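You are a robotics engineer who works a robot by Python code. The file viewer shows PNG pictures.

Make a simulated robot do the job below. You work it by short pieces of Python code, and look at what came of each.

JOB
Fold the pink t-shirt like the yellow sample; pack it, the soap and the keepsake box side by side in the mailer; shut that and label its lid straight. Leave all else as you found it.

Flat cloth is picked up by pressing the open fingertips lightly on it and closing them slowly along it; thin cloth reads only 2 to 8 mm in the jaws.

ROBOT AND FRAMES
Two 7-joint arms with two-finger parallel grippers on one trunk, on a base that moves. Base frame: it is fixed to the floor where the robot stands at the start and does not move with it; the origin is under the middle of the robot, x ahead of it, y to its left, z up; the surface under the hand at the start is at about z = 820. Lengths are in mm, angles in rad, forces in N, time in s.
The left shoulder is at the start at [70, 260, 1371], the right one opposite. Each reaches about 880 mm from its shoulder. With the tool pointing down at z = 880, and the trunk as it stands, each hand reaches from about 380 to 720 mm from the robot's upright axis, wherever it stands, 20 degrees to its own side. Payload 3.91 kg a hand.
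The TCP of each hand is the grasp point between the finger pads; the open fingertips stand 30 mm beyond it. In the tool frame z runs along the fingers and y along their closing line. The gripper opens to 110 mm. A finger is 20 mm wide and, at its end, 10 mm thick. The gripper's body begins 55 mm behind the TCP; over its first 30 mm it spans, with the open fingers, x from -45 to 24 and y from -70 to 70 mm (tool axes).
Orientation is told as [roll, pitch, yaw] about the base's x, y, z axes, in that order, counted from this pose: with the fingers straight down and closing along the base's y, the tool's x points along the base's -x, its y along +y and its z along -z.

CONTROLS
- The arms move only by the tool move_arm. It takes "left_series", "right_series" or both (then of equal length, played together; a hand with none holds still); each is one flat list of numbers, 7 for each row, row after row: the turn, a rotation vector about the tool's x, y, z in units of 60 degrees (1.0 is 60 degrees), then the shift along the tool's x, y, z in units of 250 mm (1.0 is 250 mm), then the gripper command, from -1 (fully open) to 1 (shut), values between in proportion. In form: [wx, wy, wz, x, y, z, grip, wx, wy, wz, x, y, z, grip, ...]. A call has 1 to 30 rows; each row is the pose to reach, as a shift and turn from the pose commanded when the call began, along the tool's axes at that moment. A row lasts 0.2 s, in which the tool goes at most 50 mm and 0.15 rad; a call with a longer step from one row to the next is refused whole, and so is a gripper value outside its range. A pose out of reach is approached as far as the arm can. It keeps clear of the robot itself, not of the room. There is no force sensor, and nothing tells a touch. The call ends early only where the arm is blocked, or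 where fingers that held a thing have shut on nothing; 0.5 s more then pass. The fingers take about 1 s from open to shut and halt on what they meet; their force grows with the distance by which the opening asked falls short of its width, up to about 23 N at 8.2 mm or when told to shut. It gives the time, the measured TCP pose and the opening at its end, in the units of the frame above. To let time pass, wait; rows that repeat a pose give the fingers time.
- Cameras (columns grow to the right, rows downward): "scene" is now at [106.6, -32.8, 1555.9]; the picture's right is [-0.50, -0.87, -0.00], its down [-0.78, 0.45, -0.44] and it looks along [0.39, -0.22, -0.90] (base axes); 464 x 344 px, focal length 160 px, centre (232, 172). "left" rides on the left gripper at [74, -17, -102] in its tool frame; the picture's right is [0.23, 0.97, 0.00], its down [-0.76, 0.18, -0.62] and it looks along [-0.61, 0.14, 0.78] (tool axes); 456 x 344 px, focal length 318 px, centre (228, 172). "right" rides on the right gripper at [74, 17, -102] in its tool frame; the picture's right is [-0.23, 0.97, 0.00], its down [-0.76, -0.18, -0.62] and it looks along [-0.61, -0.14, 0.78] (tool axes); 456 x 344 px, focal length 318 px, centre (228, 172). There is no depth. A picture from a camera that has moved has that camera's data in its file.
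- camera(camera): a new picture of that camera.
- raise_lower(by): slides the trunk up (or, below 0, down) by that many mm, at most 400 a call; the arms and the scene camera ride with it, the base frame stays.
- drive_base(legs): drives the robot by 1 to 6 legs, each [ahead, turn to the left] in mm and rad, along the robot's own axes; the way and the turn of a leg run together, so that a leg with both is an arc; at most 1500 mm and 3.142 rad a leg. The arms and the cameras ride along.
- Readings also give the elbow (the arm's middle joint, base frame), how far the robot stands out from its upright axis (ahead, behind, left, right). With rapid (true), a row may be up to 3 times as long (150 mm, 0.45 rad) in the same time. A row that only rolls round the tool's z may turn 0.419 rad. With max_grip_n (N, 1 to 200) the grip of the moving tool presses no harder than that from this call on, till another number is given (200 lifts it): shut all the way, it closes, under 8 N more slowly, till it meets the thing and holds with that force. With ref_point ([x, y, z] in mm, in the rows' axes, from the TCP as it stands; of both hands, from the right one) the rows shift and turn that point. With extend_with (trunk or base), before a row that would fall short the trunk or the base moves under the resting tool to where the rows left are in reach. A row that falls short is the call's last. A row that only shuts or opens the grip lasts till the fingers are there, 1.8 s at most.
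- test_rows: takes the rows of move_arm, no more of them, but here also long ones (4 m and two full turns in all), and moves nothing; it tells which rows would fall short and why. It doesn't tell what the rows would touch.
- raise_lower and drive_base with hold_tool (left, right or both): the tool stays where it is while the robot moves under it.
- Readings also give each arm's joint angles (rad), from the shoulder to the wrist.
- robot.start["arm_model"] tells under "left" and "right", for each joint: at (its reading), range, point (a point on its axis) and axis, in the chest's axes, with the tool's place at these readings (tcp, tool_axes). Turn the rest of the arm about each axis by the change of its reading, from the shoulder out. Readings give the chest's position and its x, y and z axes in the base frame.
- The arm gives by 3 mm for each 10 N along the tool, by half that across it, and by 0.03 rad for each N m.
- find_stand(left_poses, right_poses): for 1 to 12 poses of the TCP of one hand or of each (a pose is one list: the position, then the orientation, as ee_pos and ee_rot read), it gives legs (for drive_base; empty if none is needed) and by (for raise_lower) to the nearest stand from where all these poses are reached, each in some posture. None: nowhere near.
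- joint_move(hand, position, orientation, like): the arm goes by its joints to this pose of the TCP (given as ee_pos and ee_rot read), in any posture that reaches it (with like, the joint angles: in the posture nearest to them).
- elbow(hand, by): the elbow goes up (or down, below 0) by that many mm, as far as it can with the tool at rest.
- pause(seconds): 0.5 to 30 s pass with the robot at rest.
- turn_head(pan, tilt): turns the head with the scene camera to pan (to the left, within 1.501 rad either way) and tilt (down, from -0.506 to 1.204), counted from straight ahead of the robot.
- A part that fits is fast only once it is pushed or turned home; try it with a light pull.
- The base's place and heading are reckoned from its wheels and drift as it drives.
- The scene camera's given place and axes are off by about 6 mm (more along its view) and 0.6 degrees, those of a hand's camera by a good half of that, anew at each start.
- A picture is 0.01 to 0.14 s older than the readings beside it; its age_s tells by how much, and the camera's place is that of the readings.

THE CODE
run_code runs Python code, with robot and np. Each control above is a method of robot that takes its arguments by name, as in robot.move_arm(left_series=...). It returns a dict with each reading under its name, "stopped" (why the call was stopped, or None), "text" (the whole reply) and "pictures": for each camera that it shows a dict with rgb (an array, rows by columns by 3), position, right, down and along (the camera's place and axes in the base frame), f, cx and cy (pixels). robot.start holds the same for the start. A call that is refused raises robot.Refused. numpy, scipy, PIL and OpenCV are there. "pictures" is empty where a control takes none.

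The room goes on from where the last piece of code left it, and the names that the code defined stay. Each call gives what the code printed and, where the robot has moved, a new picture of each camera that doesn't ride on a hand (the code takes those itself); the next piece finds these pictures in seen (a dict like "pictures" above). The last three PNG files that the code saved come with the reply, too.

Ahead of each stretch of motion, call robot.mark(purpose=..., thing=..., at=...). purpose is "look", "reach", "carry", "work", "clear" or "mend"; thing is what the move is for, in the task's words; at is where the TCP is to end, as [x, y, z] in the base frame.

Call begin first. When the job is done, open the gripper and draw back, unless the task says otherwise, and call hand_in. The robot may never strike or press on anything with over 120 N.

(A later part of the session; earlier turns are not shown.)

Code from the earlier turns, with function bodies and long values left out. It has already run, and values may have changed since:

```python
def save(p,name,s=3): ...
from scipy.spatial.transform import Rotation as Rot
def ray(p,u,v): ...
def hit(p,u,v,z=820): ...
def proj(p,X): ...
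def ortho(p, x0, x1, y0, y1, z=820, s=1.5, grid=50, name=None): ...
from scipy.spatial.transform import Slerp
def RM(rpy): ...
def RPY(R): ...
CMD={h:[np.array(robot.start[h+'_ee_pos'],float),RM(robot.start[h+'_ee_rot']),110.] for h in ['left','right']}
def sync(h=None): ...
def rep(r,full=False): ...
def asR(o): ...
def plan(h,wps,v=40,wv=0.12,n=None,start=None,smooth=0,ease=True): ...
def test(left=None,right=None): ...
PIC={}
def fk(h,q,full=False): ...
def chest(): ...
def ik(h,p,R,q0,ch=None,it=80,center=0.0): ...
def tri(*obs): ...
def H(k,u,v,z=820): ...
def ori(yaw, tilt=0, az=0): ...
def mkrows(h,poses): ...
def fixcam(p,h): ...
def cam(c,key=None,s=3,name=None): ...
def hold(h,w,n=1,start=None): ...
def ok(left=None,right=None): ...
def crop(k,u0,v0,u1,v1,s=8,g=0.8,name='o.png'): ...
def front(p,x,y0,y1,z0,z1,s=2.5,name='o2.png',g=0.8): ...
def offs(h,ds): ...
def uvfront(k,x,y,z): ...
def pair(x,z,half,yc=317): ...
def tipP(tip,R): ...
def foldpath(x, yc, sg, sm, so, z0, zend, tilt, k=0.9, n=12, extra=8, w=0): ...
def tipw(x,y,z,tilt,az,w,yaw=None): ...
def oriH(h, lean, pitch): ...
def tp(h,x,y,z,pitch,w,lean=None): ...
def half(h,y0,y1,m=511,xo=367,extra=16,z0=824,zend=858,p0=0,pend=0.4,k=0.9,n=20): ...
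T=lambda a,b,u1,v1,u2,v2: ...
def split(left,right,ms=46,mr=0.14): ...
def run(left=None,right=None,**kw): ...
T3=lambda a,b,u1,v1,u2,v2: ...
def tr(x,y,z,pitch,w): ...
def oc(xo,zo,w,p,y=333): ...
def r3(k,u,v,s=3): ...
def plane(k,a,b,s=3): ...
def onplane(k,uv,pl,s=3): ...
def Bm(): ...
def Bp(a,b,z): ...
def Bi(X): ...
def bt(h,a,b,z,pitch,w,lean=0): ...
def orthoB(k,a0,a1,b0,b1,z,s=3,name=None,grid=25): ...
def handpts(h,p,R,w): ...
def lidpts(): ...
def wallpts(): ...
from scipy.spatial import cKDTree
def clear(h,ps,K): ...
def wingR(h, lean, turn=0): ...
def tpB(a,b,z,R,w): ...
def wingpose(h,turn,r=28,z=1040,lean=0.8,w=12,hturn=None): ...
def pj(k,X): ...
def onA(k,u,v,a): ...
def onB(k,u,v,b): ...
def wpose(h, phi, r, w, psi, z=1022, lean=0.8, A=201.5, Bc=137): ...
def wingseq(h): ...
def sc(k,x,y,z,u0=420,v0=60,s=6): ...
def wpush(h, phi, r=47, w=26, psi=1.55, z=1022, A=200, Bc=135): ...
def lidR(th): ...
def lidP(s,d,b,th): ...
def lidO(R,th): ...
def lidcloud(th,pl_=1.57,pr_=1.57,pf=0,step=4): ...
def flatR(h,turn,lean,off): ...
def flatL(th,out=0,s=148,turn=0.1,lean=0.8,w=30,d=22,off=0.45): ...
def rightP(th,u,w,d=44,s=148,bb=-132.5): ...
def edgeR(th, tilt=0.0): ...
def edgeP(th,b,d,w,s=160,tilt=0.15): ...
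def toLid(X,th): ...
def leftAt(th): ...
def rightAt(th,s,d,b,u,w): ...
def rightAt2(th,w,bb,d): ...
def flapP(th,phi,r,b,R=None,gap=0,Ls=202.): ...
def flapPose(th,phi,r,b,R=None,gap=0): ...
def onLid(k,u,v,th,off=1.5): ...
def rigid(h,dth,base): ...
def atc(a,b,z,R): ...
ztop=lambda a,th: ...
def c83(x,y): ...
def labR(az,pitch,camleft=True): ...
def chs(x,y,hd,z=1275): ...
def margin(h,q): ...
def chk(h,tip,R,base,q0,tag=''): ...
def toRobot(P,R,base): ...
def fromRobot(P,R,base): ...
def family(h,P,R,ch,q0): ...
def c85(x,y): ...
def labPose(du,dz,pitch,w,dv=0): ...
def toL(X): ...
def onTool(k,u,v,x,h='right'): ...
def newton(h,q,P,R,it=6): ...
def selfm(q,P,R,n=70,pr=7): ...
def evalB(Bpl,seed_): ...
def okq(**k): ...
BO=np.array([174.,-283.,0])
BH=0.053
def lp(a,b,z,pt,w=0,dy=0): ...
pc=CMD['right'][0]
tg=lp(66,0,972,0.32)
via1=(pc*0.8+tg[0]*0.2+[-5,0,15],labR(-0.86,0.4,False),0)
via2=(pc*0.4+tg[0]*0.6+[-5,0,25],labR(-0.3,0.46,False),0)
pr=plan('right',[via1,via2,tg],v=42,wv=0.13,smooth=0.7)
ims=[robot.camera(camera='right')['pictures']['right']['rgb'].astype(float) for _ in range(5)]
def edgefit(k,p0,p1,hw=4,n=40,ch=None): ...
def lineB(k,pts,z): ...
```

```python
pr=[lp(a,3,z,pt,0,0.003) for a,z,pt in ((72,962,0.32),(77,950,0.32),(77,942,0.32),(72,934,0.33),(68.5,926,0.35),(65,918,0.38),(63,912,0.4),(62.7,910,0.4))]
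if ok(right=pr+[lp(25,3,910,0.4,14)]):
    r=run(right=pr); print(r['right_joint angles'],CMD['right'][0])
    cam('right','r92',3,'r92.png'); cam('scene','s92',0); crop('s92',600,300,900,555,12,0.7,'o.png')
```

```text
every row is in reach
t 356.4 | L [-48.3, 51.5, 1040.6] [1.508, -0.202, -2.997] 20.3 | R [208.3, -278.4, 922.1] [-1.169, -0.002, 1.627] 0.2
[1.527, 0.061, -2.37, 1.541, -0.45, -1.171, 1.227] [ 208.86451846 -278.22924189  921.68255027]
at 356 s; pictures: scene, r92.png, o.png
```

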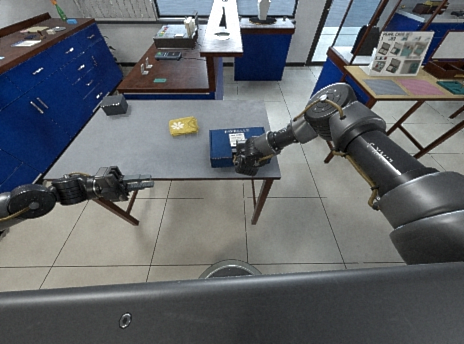

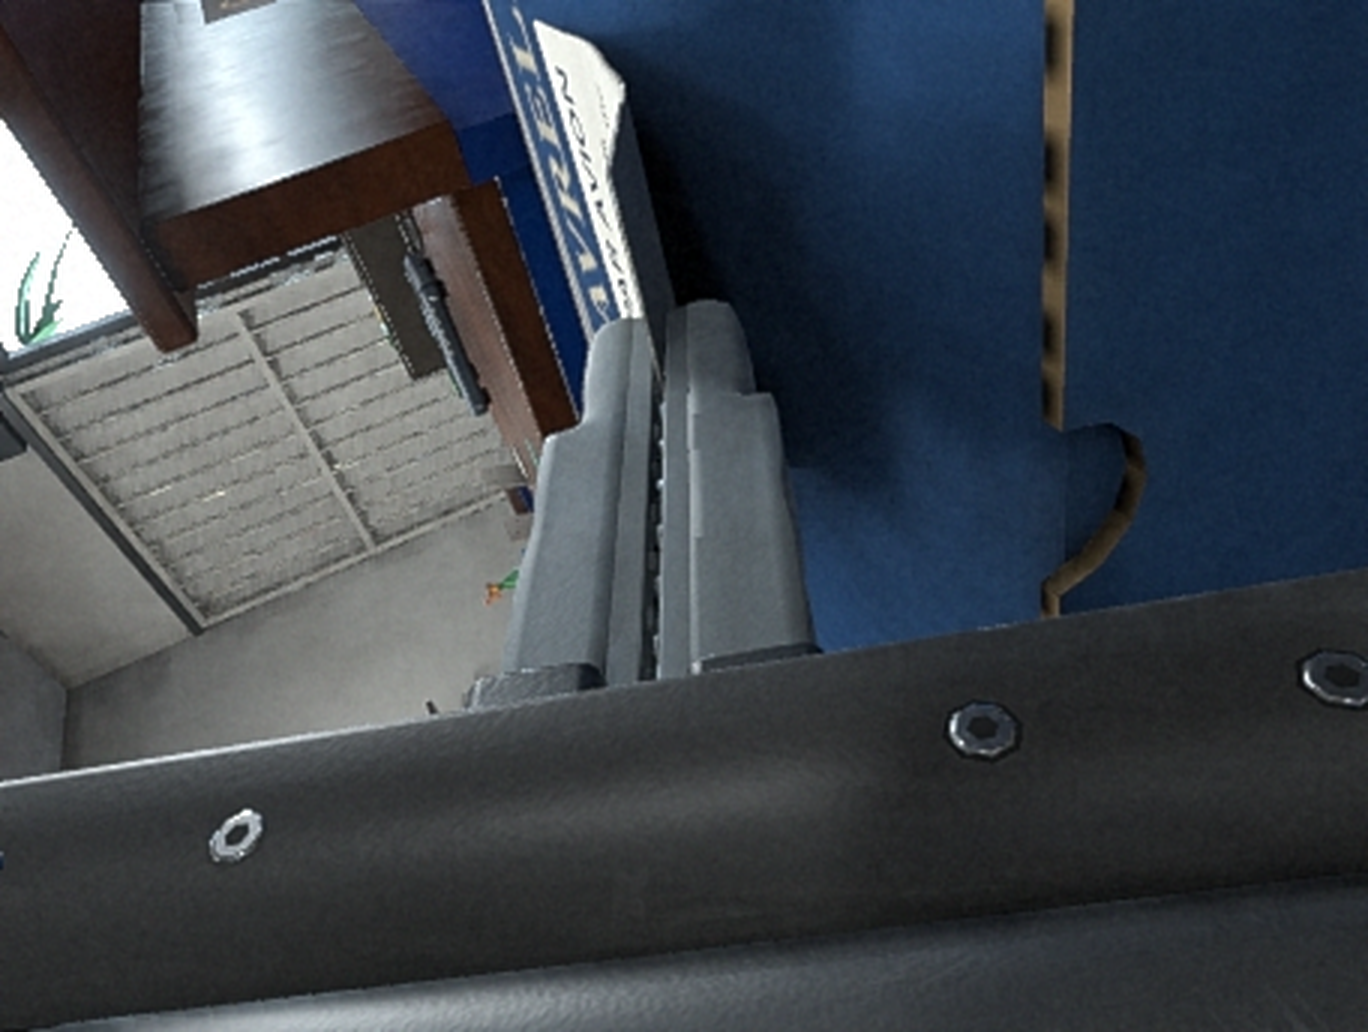

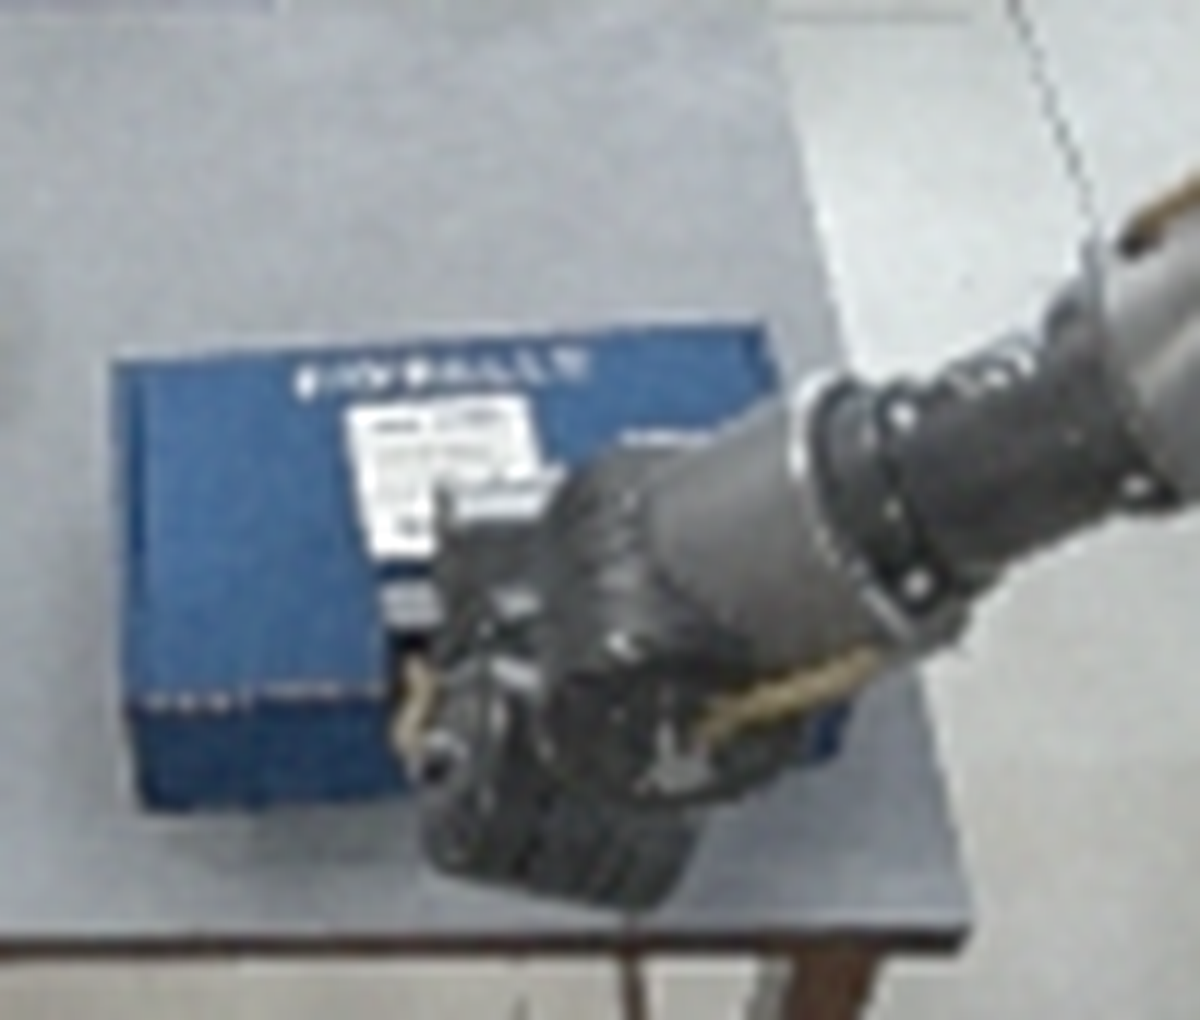

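```python
print(Bi(H('r92',535,22,892.5)),[tuple(map(float,onB('r92',*uv,-36))) for uv in [(535,22),(588,42),(623,85),(605,172)]],'notch',Bi(H('r92',1055,428,893)),Bi(H('r92',1050,595,893)))
robot.mark(purpose='clear',thing='label',at=list(map(float,lp(25,3,912,0.4)[0])))
r=run(right=hold('right',13))
pr=[lp(a,3,z,pt,13,0.003) for a,z,pt in ((54,909.5,0.4),(42,909.5,0.4),(30,910,0.42),(22,918,0.48))]
r=run(right=pr)
cam('right','r93',3,'r93.png'); cam('scene','s93',0); crop('s93',600,300,900,555,12,0.7,'o.png'); print(CMD['right'][0])
```

```text
[164.9 -31.2 892.5] [(135.6, -36.0, 899.0), (103.3, -36.0, 898.6), (70.0, -36.0, 904.3), (38.2, -36.0, 918.0)] notch [ -4.1 -12.2 893. ] [ -3.5  10.5 893. ]
t 356.9 | L [-48.3, 51.9, 1040.5] [1.508, -0.202, -2.997] 20.3 | R [208.7, -278.4, 921.9] [-1.169, -0.002, 1.627] 13.2
t 358.2 | L [-48.7, 51.4, 1040.8] [1.508, -0.202, -2.997] 20.3 | R [168.4, -280.2, 932.1] [-1.093, 0.0, 1.627] 13.2
[ 169.24204832 -280.32813106  931.85337527]
at 358 s; pictures: scene, r93.png, o.png
```

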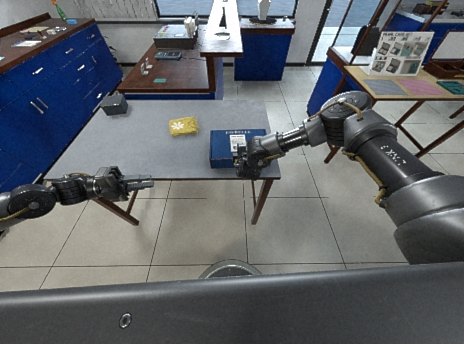

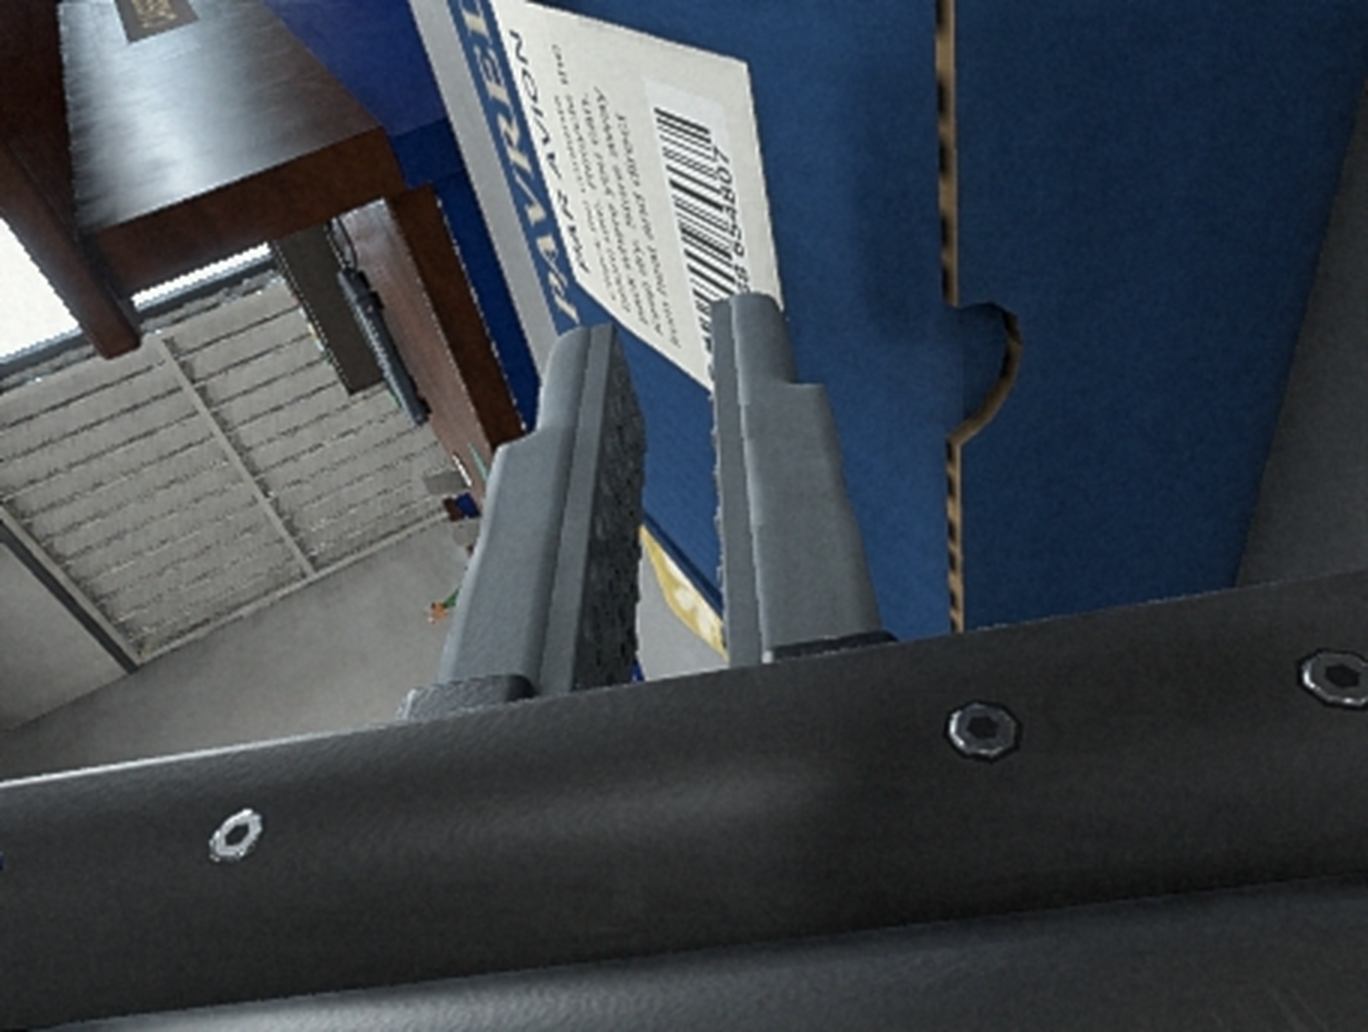

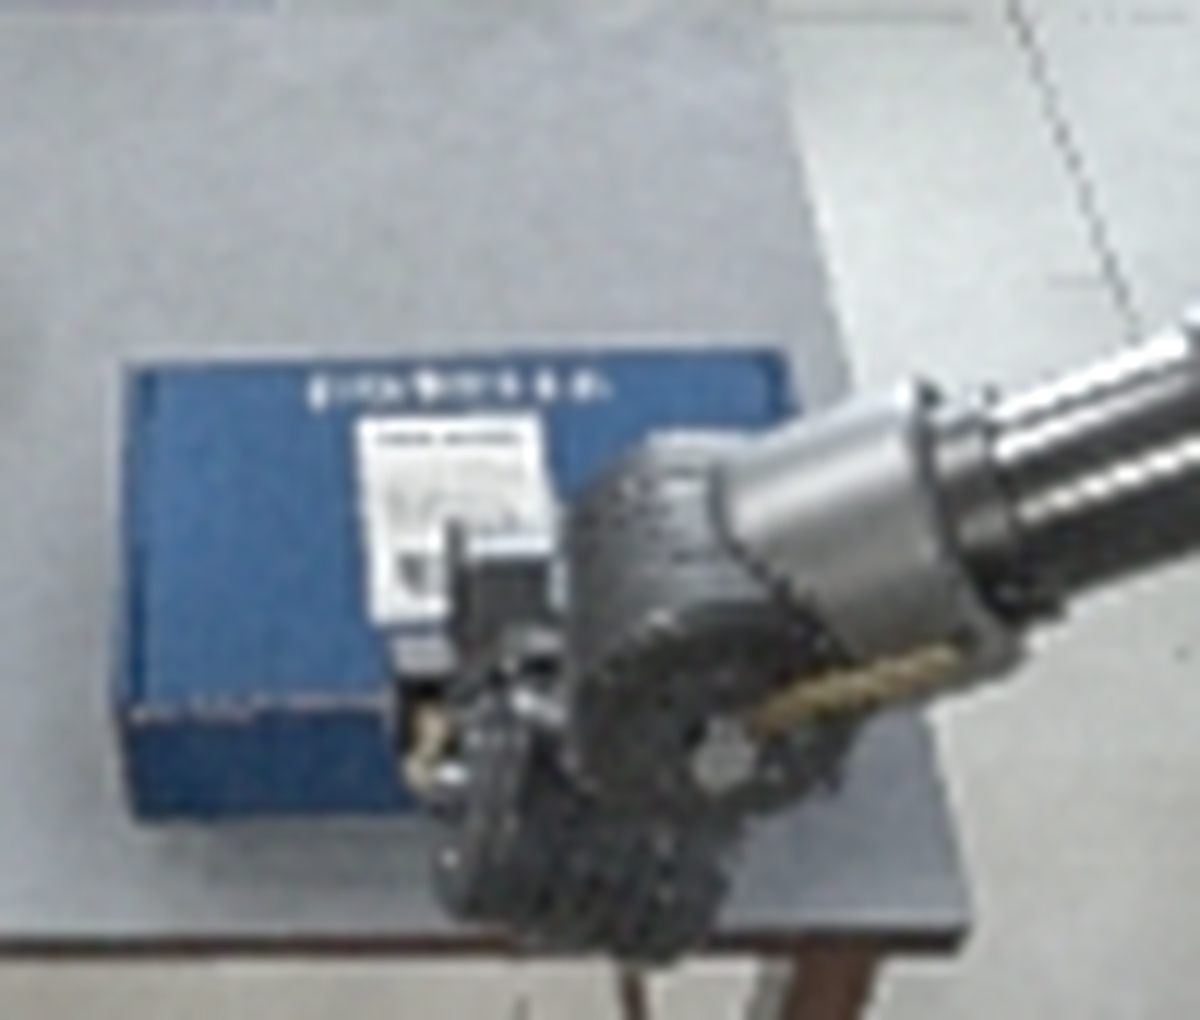

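```python
ims=[robot.camera(camera='right')['pictures']['right']['rgb'].astype(float) for _ in range(5)]
PIC['r93']['rgb']=np.mean(ims,0).astype(np.uint8)
for z in (892,895):
    print(z,'label near',lineB('r93',edgefit('r93',(750,75),(780,290),3,ch=0),z),'label right',lineB('r93',edgefit('r93',(545,5),(735,58),3,ch=0),z),'label far',lineB('r93',edgefit('r93',(497,10),(572,270),2,ch=0),z),'label left',lineB('r93',edgefit('r93',(590,295),(700,382),2,ch=0),z))
    print('   back edge',lineB('r93',edgefit('r93',(452,10),(552,320),2,ch=0),z),'rim',Bi(H('r93',945,10,z)),Bi(H('r93',956,625,z)),'notch',Bi(H('r93',950,305,z)),Bi(H('r93',952,445,z)))
print('foot',lineB('r93',edgefit('r93',(1360,120),(1240,575),3,ch=0),821))
X,e=tri(('r93',748,62),('s93',600+556/4,300+622/4)); print(Bi(X),e)
crop('r93',860,230,1100,520,12,0.7,'o.png')
```

```text
892 label near (array([ 30.6, -13.5]), -0.0643, 0.12) label right (array([ 65.7, -33.2]), -0.0263, 0.07) label far (array([157.6,   5.8]), -0.0703, 0.37) label left (array([110.9,  45.6]), 0.0134, 0.33)
   back edge (array([203.1,  19.7]), -0.0733, 0.37) rim [-15.6 -42.3 892. ] [ -9.7  54.3 892. ] notch [-13.4  -7.6 892. ] [-11.9  15.3 892. ]
895 label near (array([ 24.8, -15.9]), -0.0643, 0.12) label right (array([ 58.5, -34.7]), -0.0263, 0.06) label far (array([146.3,   2.6]), -0.0703, 0.35) label left (array([101.7,  40.6]), 0.0134, 0.32)
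   back edge (array([189.9,  15.9]), -0.0733, 0.35) rim [-19.3 -43.4 895. ] [-13.8  49.  895. ] notch [-17.3 -10.2 895. ] [-15.9  11.7 895. ]
foot (array([-13.2,  32.7]), -0.0557, 0.03)
[ 37.3 -29.4 887. ] [0.7, 0.7]
at 358 s; pictures: o.png
```

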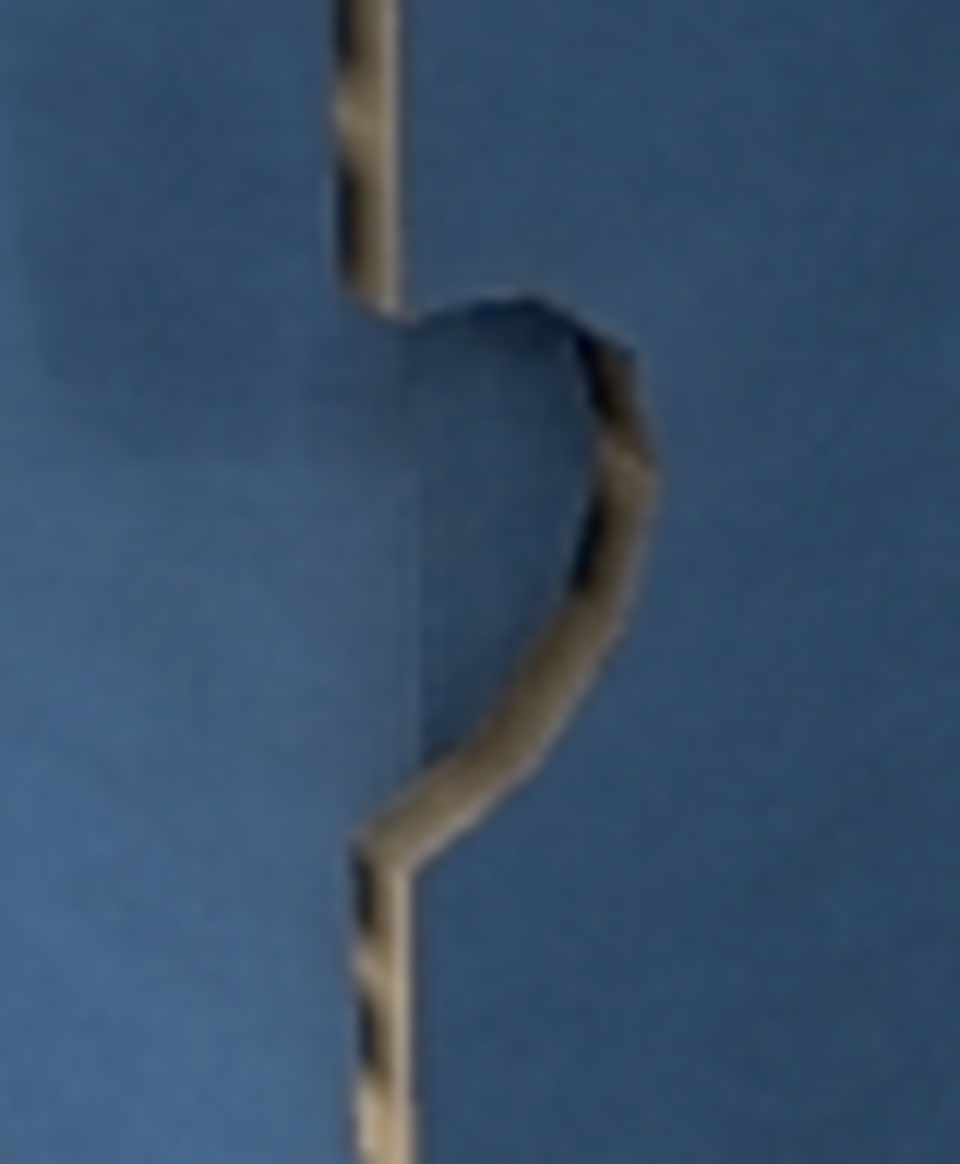

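```python
BO=Bp(-14.5,3.5,0); BH=BH-0.062
Rpat=ori(np.pi+BH,0.55,BH)
def pat(a,z,w=38): return (Bp(a,1,z)-Rpat@np.array([-10,0,30.]),Rpat,w)
p,R,w=CMD['right']
mid=Slerp([0,1],Rot.from_matrix([R,Rpat]))(0.5).as_matrix()
pr=plan('right',[(tipP(Bp(75,0,950),mid),mid,26),pat(141,912)],v=40,wv=0.14,smooth=0.8)
pats=[pat(141,899),pat(141,892),pat(141,889.2)]
nx=[pat(139,902),pat(105,903),pat(102,894),pat(102,889.2),pat(102,889.2),pat(100,902),pat(67,903),pat(64,894),pat(64,889.2),pat(64,889.2)]
print(len(pr),[int(handpts('right',*q)[:,2].min()) for q in pr])
P=[[a,b,892] for a in np.arange(0,205,4) for b in np.arange(-147,148,4)]; KT=cKDTree(np.array(P,float)@Bm().T+BO); print(clear('right',pr,KT))
if ok(right=pr+pats+nx):
    robot.mark(purpose='work',thing='label',at=list(map(float,pats[-1][0])))
    r=run(right=pr+pats); print(CMD['right'][0])
    cam('right','r94',3,'r94.png')
```

```text
13 [897, 904, 912, 918, 923, 928, 929, 925, 921, 918, 915, 913, 912]
[13, 17, 21, 26, 31, 36, 37, 33, 29, 26, 23, 21, 20]
every row is in reach
t 361.7 | L [-50.0, 52.1, 1041.3] [1.508, -0.201, -2.997] 20.3 | R [292.9, -280.5, 925.8] [0.002, 0.558, 3.133] 38.1
[ 293.18315488 -280.47768076  920.00260795]
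at 362 s; pictures: scene, r94.png
```

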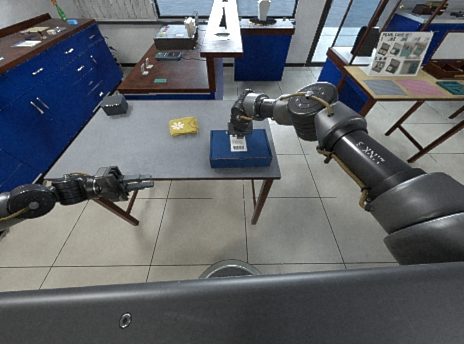

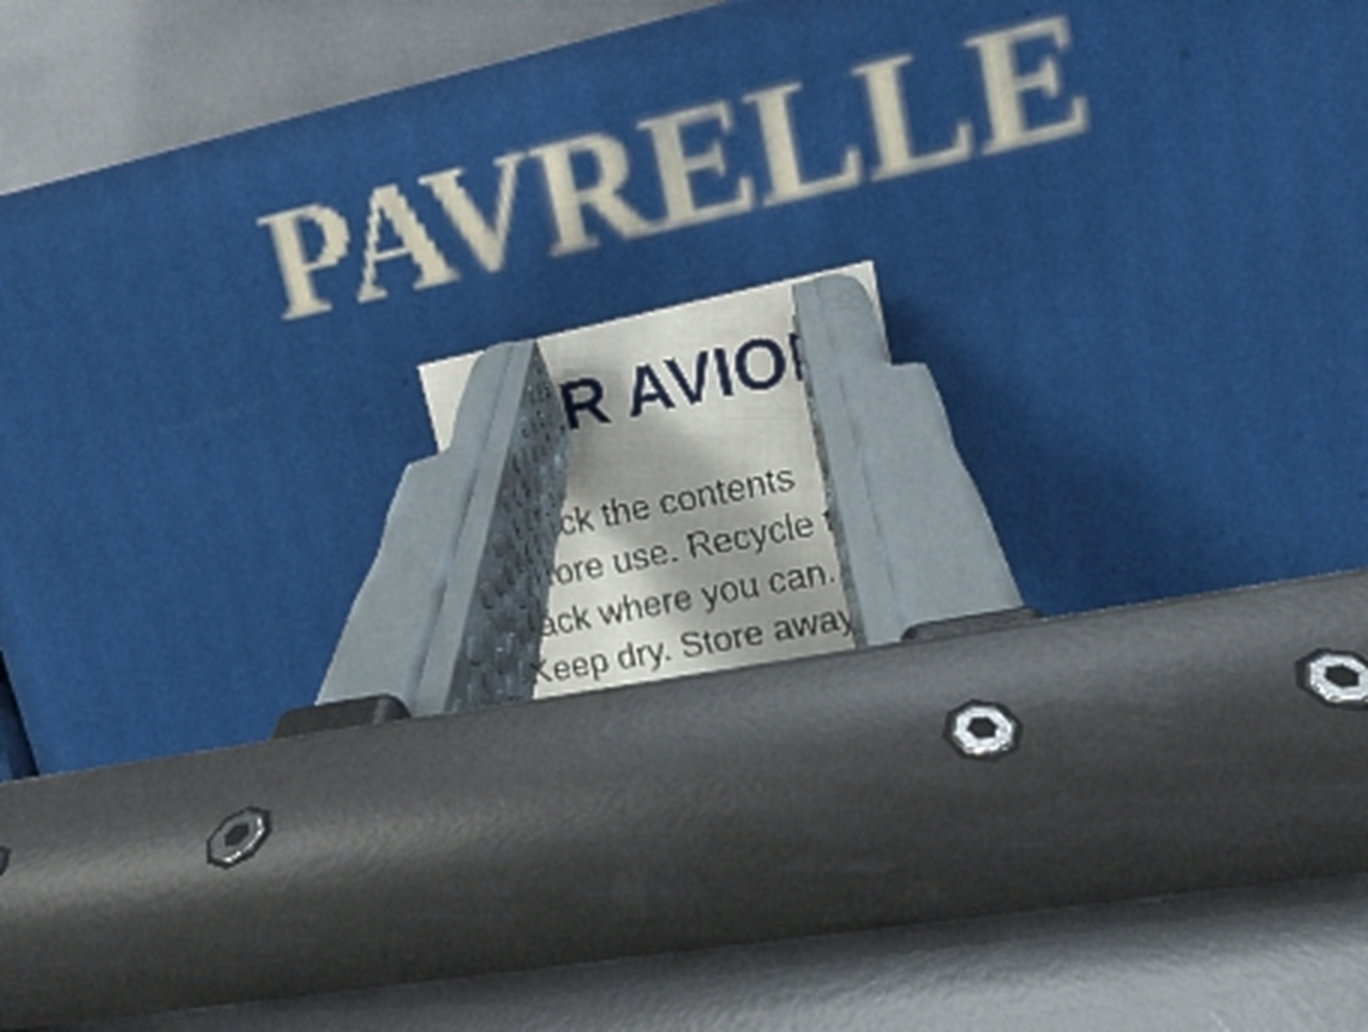

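```python
nx=[pat(141,901),pat(132,907),pat(106,905),pat(102,896),pat(102,890.5)]
r=run(right=nx); print(CMD['right'][0])
nx=[pat(102,900),pat(93,906),pat(68,904),pat(64,895),pat(64,889.7)]
r=run(right=nx); print(CMD['right'][0])
cam('right','r95',3,'r95.png');
```

```text
t 363.0 | L [-49.5, 52.0, 1041.1] [1.508, -0.201, -2.997] 20.3 | R [253.8, -279.6, 924.9] [0.0, 0.558, 3.131] 38.1
[ 254.18473437 -280.1266855   921.30260795]
t 364.4 | L [-49.0, 51.9, 1040.9] [1.508, -0.202, -2.997] 20.3 | R [216.3, -279.9, 924.1] [0.002, 0.558, 3.131] 38.1
[ 216.18627336 -279.78469011  920.50260795]
at 364 s; pictures: scene, r95.png
```

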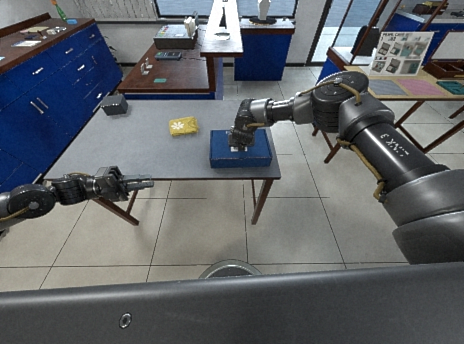

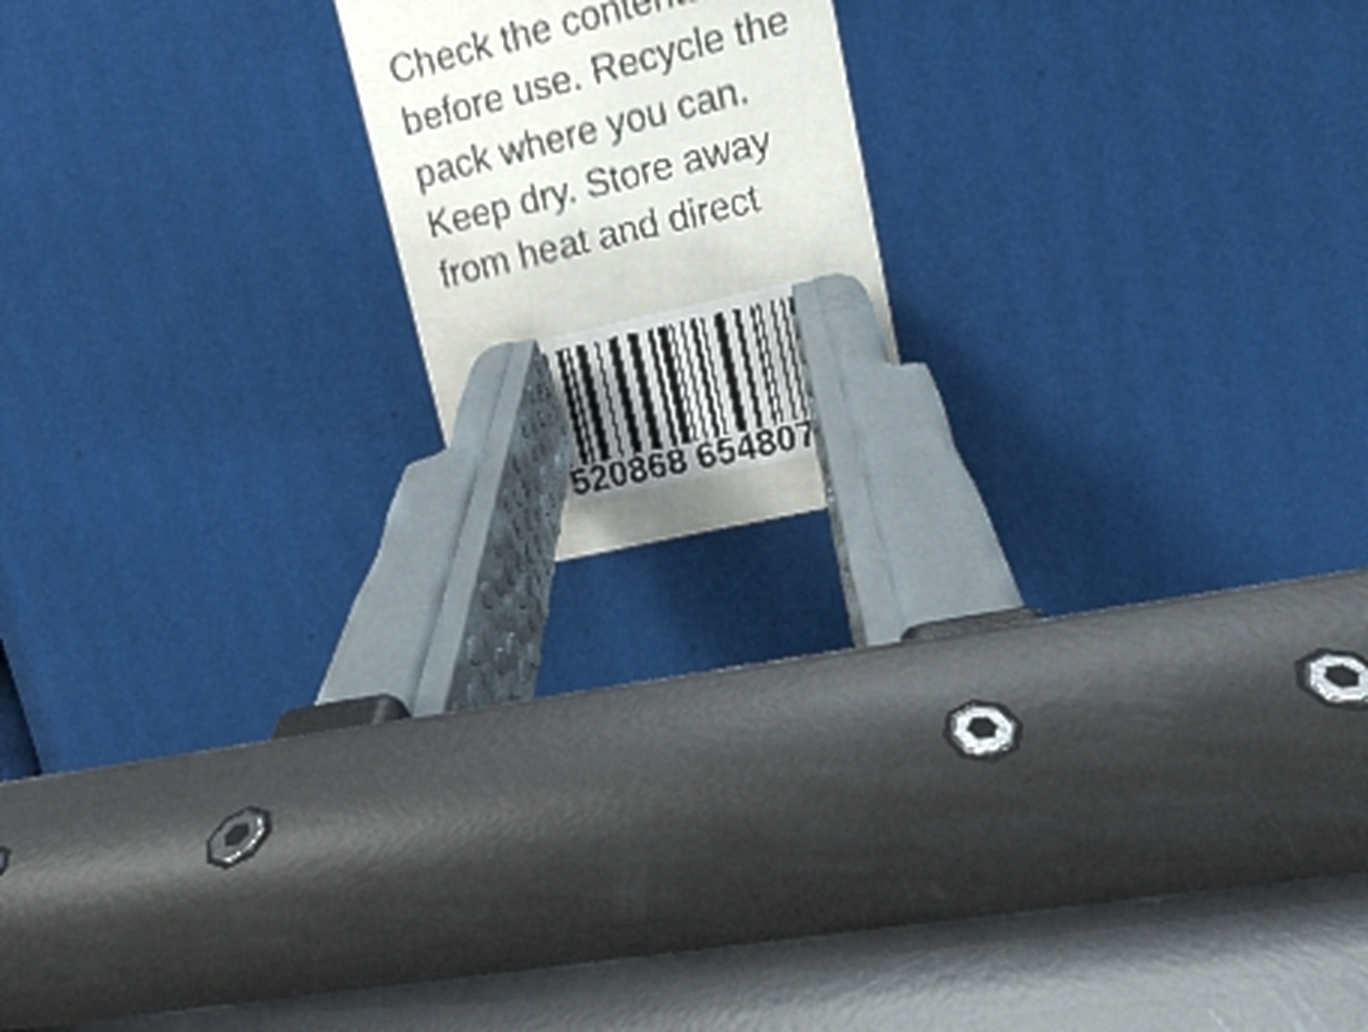

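```python
pr=plan('right',[pat(64,915,42),(tipP(Bp(62,-8,1035),Rpat),Rpat,80)],v=40)
if ok(right=pr):
    robot.mark(purpose='clear',thing='mailer',at=list(map(float,pr[-1][0])))
    r=run(right=pr)
    ims=[robot.camera(camera='right')['pictures']['right']['rgb'].astype(float) for _ in range(3)]
    p=cam('right','r96',0); p['rgb']=np.mean(ims,0).astype(np.uint8); save(p,'r96.png',3)
    orthoB('r96',-30,230,-180,180,894,3,'o.png')
```

```text
every row is in reach
t 365.9 | L [-48.2, 51.9, 1040.5] [1.508, -0.202, -2.997] 20.3 | R [205.1, -288.8, 1060.3] [0.0, 0.553, 3.133] 80.4
at 366 s; pictures: scene, r96.png, o.png
```

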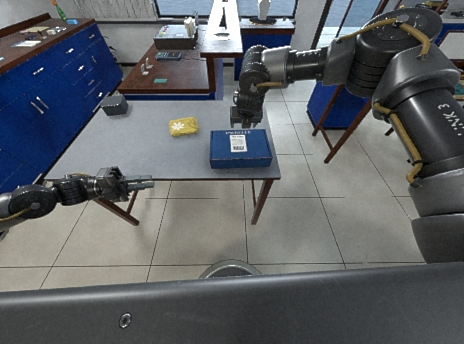

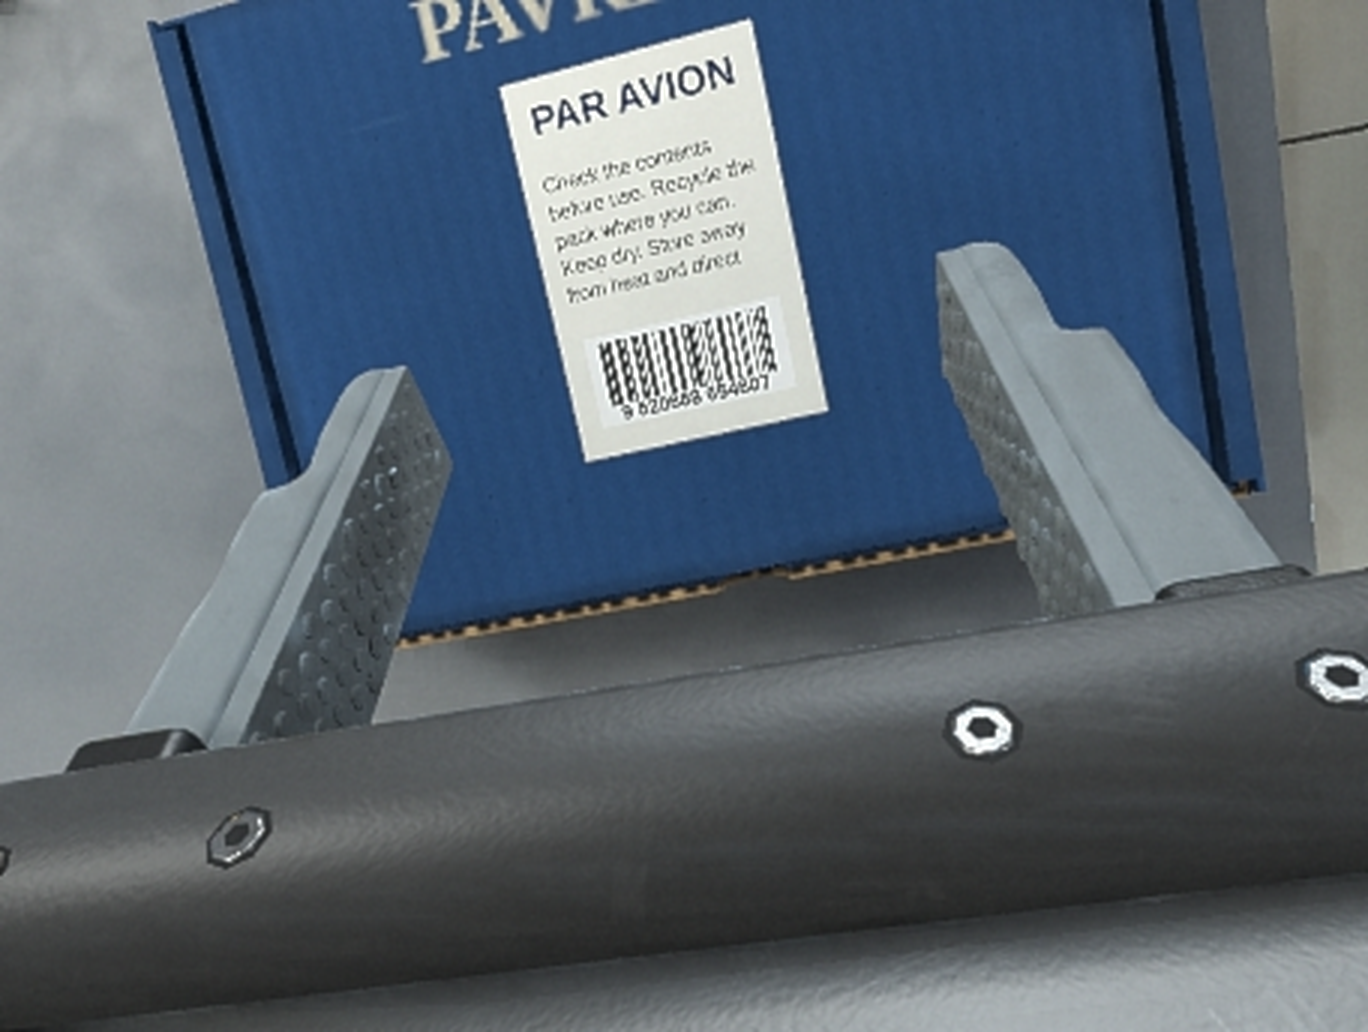

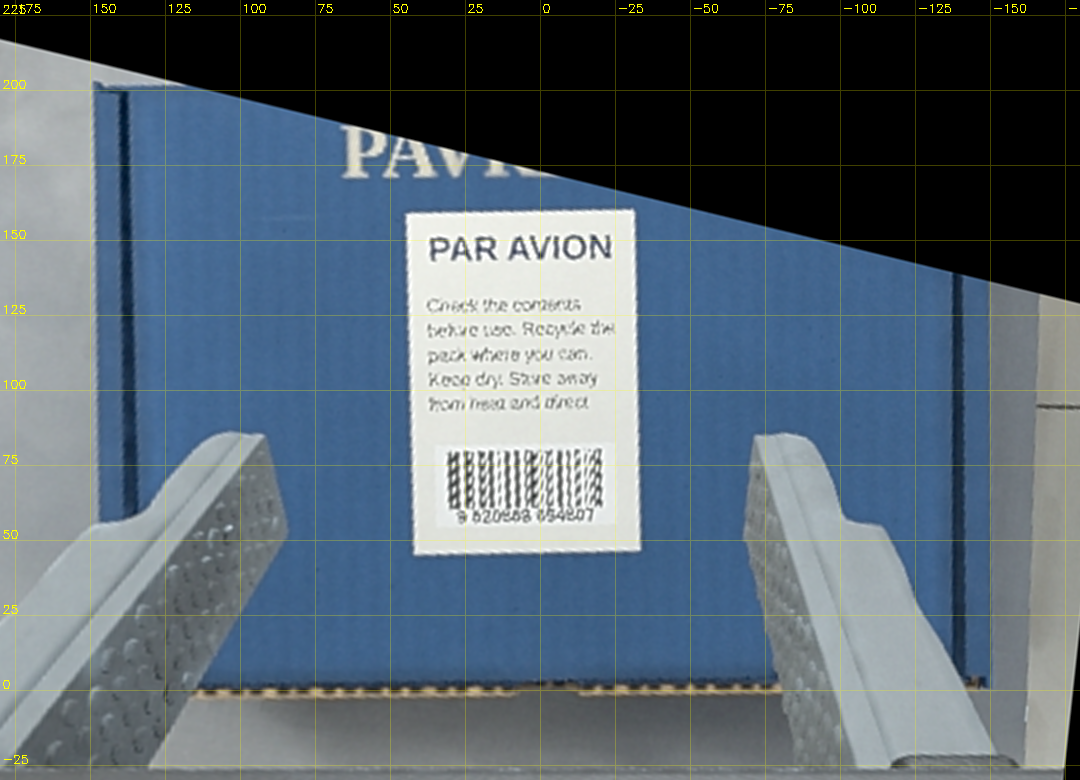

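```python
import inspect
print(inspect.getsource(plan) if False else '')
print({k:(np.round(v[0]),v[2]) for k,v in CMD.items()})
r=robot.camera(camera='scene')
from PIL import Image
p=r['pictures']['scene']
Image.fromarray(p['rgb']).resize((1392,1032),Image.LANCZOS).save('final_scene.png')
print(r['text'][:1500])
```

```text
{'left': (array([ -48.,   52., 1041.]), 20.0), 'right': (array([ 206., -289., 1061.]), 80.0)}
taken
at 366 s; pictures: final_scene.png
```

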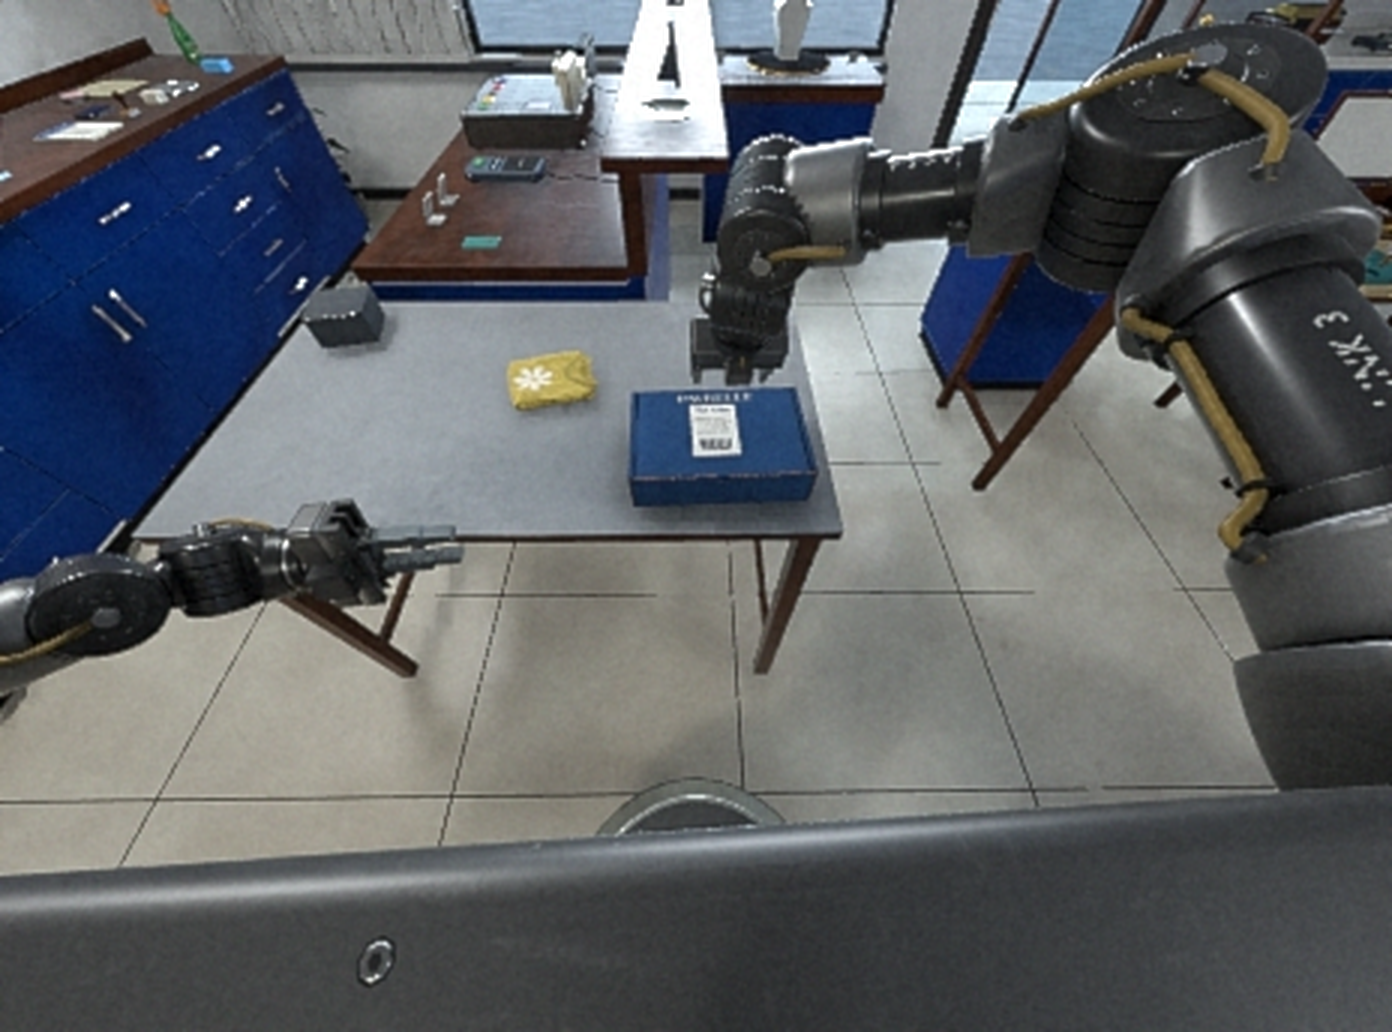

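```python
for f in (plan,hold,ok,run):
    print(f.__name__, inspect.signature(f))
pr=plan('right',[(CMD['right'][0]+np.array([-120,-110,20.]),None,100)])
print(type(pr), len(pr))
print(pr if len(str(pr))<2500 else str(pr)[:2500])
```

```text
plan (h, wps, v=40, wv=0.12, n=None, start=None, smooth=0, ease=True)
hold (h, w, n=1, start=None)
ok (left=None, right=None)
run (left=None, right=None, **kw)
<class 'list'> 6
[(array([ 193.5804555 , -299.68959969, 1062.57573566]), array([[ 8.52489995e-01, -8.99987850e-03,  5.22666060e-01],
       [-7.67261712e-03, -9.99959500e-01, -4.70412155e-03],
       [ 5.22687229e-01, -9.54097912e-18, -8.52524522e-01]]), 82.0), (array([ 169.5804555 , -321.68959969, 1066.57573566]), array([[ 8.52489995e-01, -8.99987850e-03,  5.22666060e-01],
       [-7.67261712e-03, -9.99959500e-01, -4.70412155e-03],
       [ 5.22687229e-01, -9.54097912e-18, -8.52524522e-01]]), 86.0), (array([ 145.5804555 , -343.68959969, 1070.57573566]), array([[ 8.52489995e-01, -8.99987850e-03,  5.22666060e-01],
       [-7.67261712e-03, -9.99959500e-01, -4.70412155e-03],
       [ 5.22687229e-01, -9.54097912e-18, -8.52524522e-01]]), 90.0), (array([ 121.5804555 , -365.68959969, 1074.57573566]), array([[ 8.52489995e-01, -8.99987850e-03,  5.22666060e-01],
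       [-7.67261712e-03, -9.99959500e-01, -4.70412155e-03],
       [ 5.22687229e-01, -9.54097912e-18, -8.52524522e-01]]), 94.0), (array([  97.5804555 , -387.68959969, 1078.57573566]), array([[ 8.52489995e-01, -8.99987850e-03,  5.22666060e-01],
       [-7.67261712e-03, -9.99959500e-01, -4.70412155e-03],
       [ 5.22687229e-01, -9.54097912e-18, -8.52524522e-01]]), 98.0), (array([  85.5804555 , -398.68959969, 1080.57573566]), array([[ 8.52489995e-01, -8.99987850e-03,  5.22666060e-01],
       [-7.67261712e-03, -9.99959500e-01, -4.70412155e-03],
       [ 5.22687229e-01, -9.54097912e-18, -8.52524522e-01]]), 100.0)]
at 366 s; pictures: none, as the robot has not moved
```

```python
pl=plan('left',[(CMD['left'][0]+np.array([-30,0,0.]),None,100)],n=len(pr))
print(len(pl))
res=ok(left=pl,right=pr)
print(res)
```

```text
6
every row is in reach
True
at 366 s; pictures: scene
```

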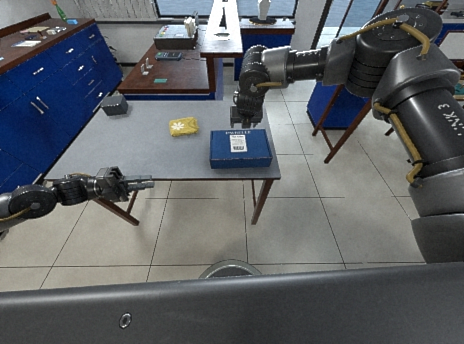

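```python
robot.mark(purpose='clear',thing='mailer',at=[float(x) for x in pr[-1][0]])
r=run(left=pl,right=pr)
r=robot.camera(camera='scene')
p=r['pictures']['scene']
im=Image.fromarray(p['rgb'])
im.crop((80,70,330,200)).resize((1500,780),Image.LANCZOS).save('final_scene.png')
```

```text
t 368.0 | L [-78.6, 52.1, 1040.6] [1.51, -0.202, -2.997] 99.7 | R [84.7, -398.9, 1081.0] [-0.003, 0.552, 3.135] 100.8
at 368 s; pictures: scene, final_scene.png
```

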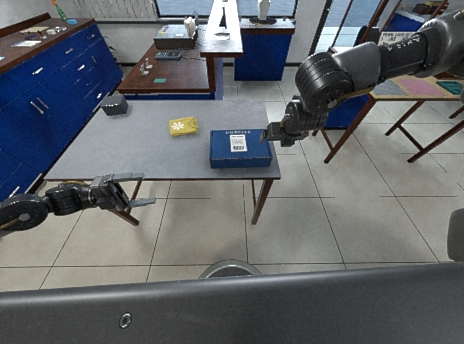

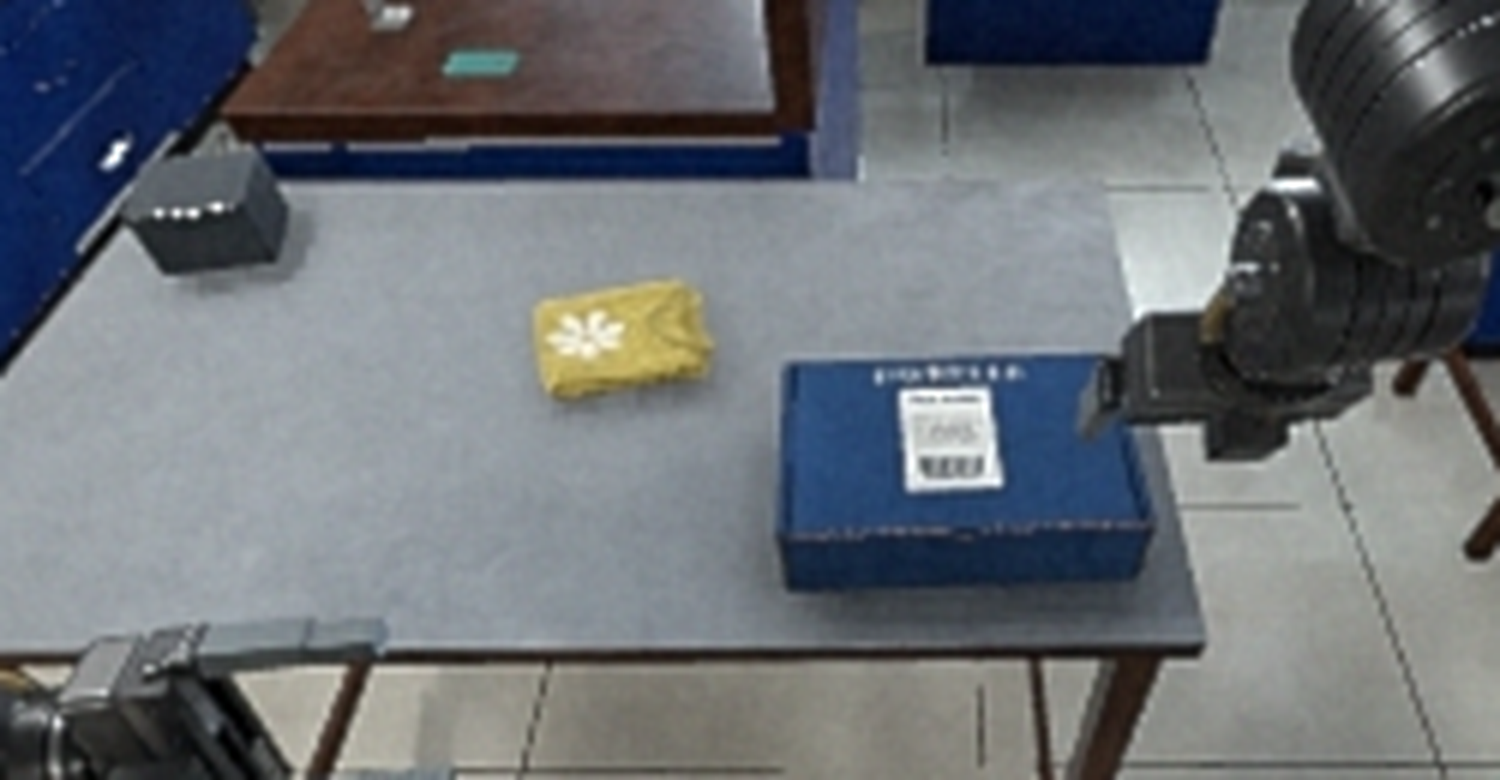

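Request:
hand_in()

```text
Handed in.
```

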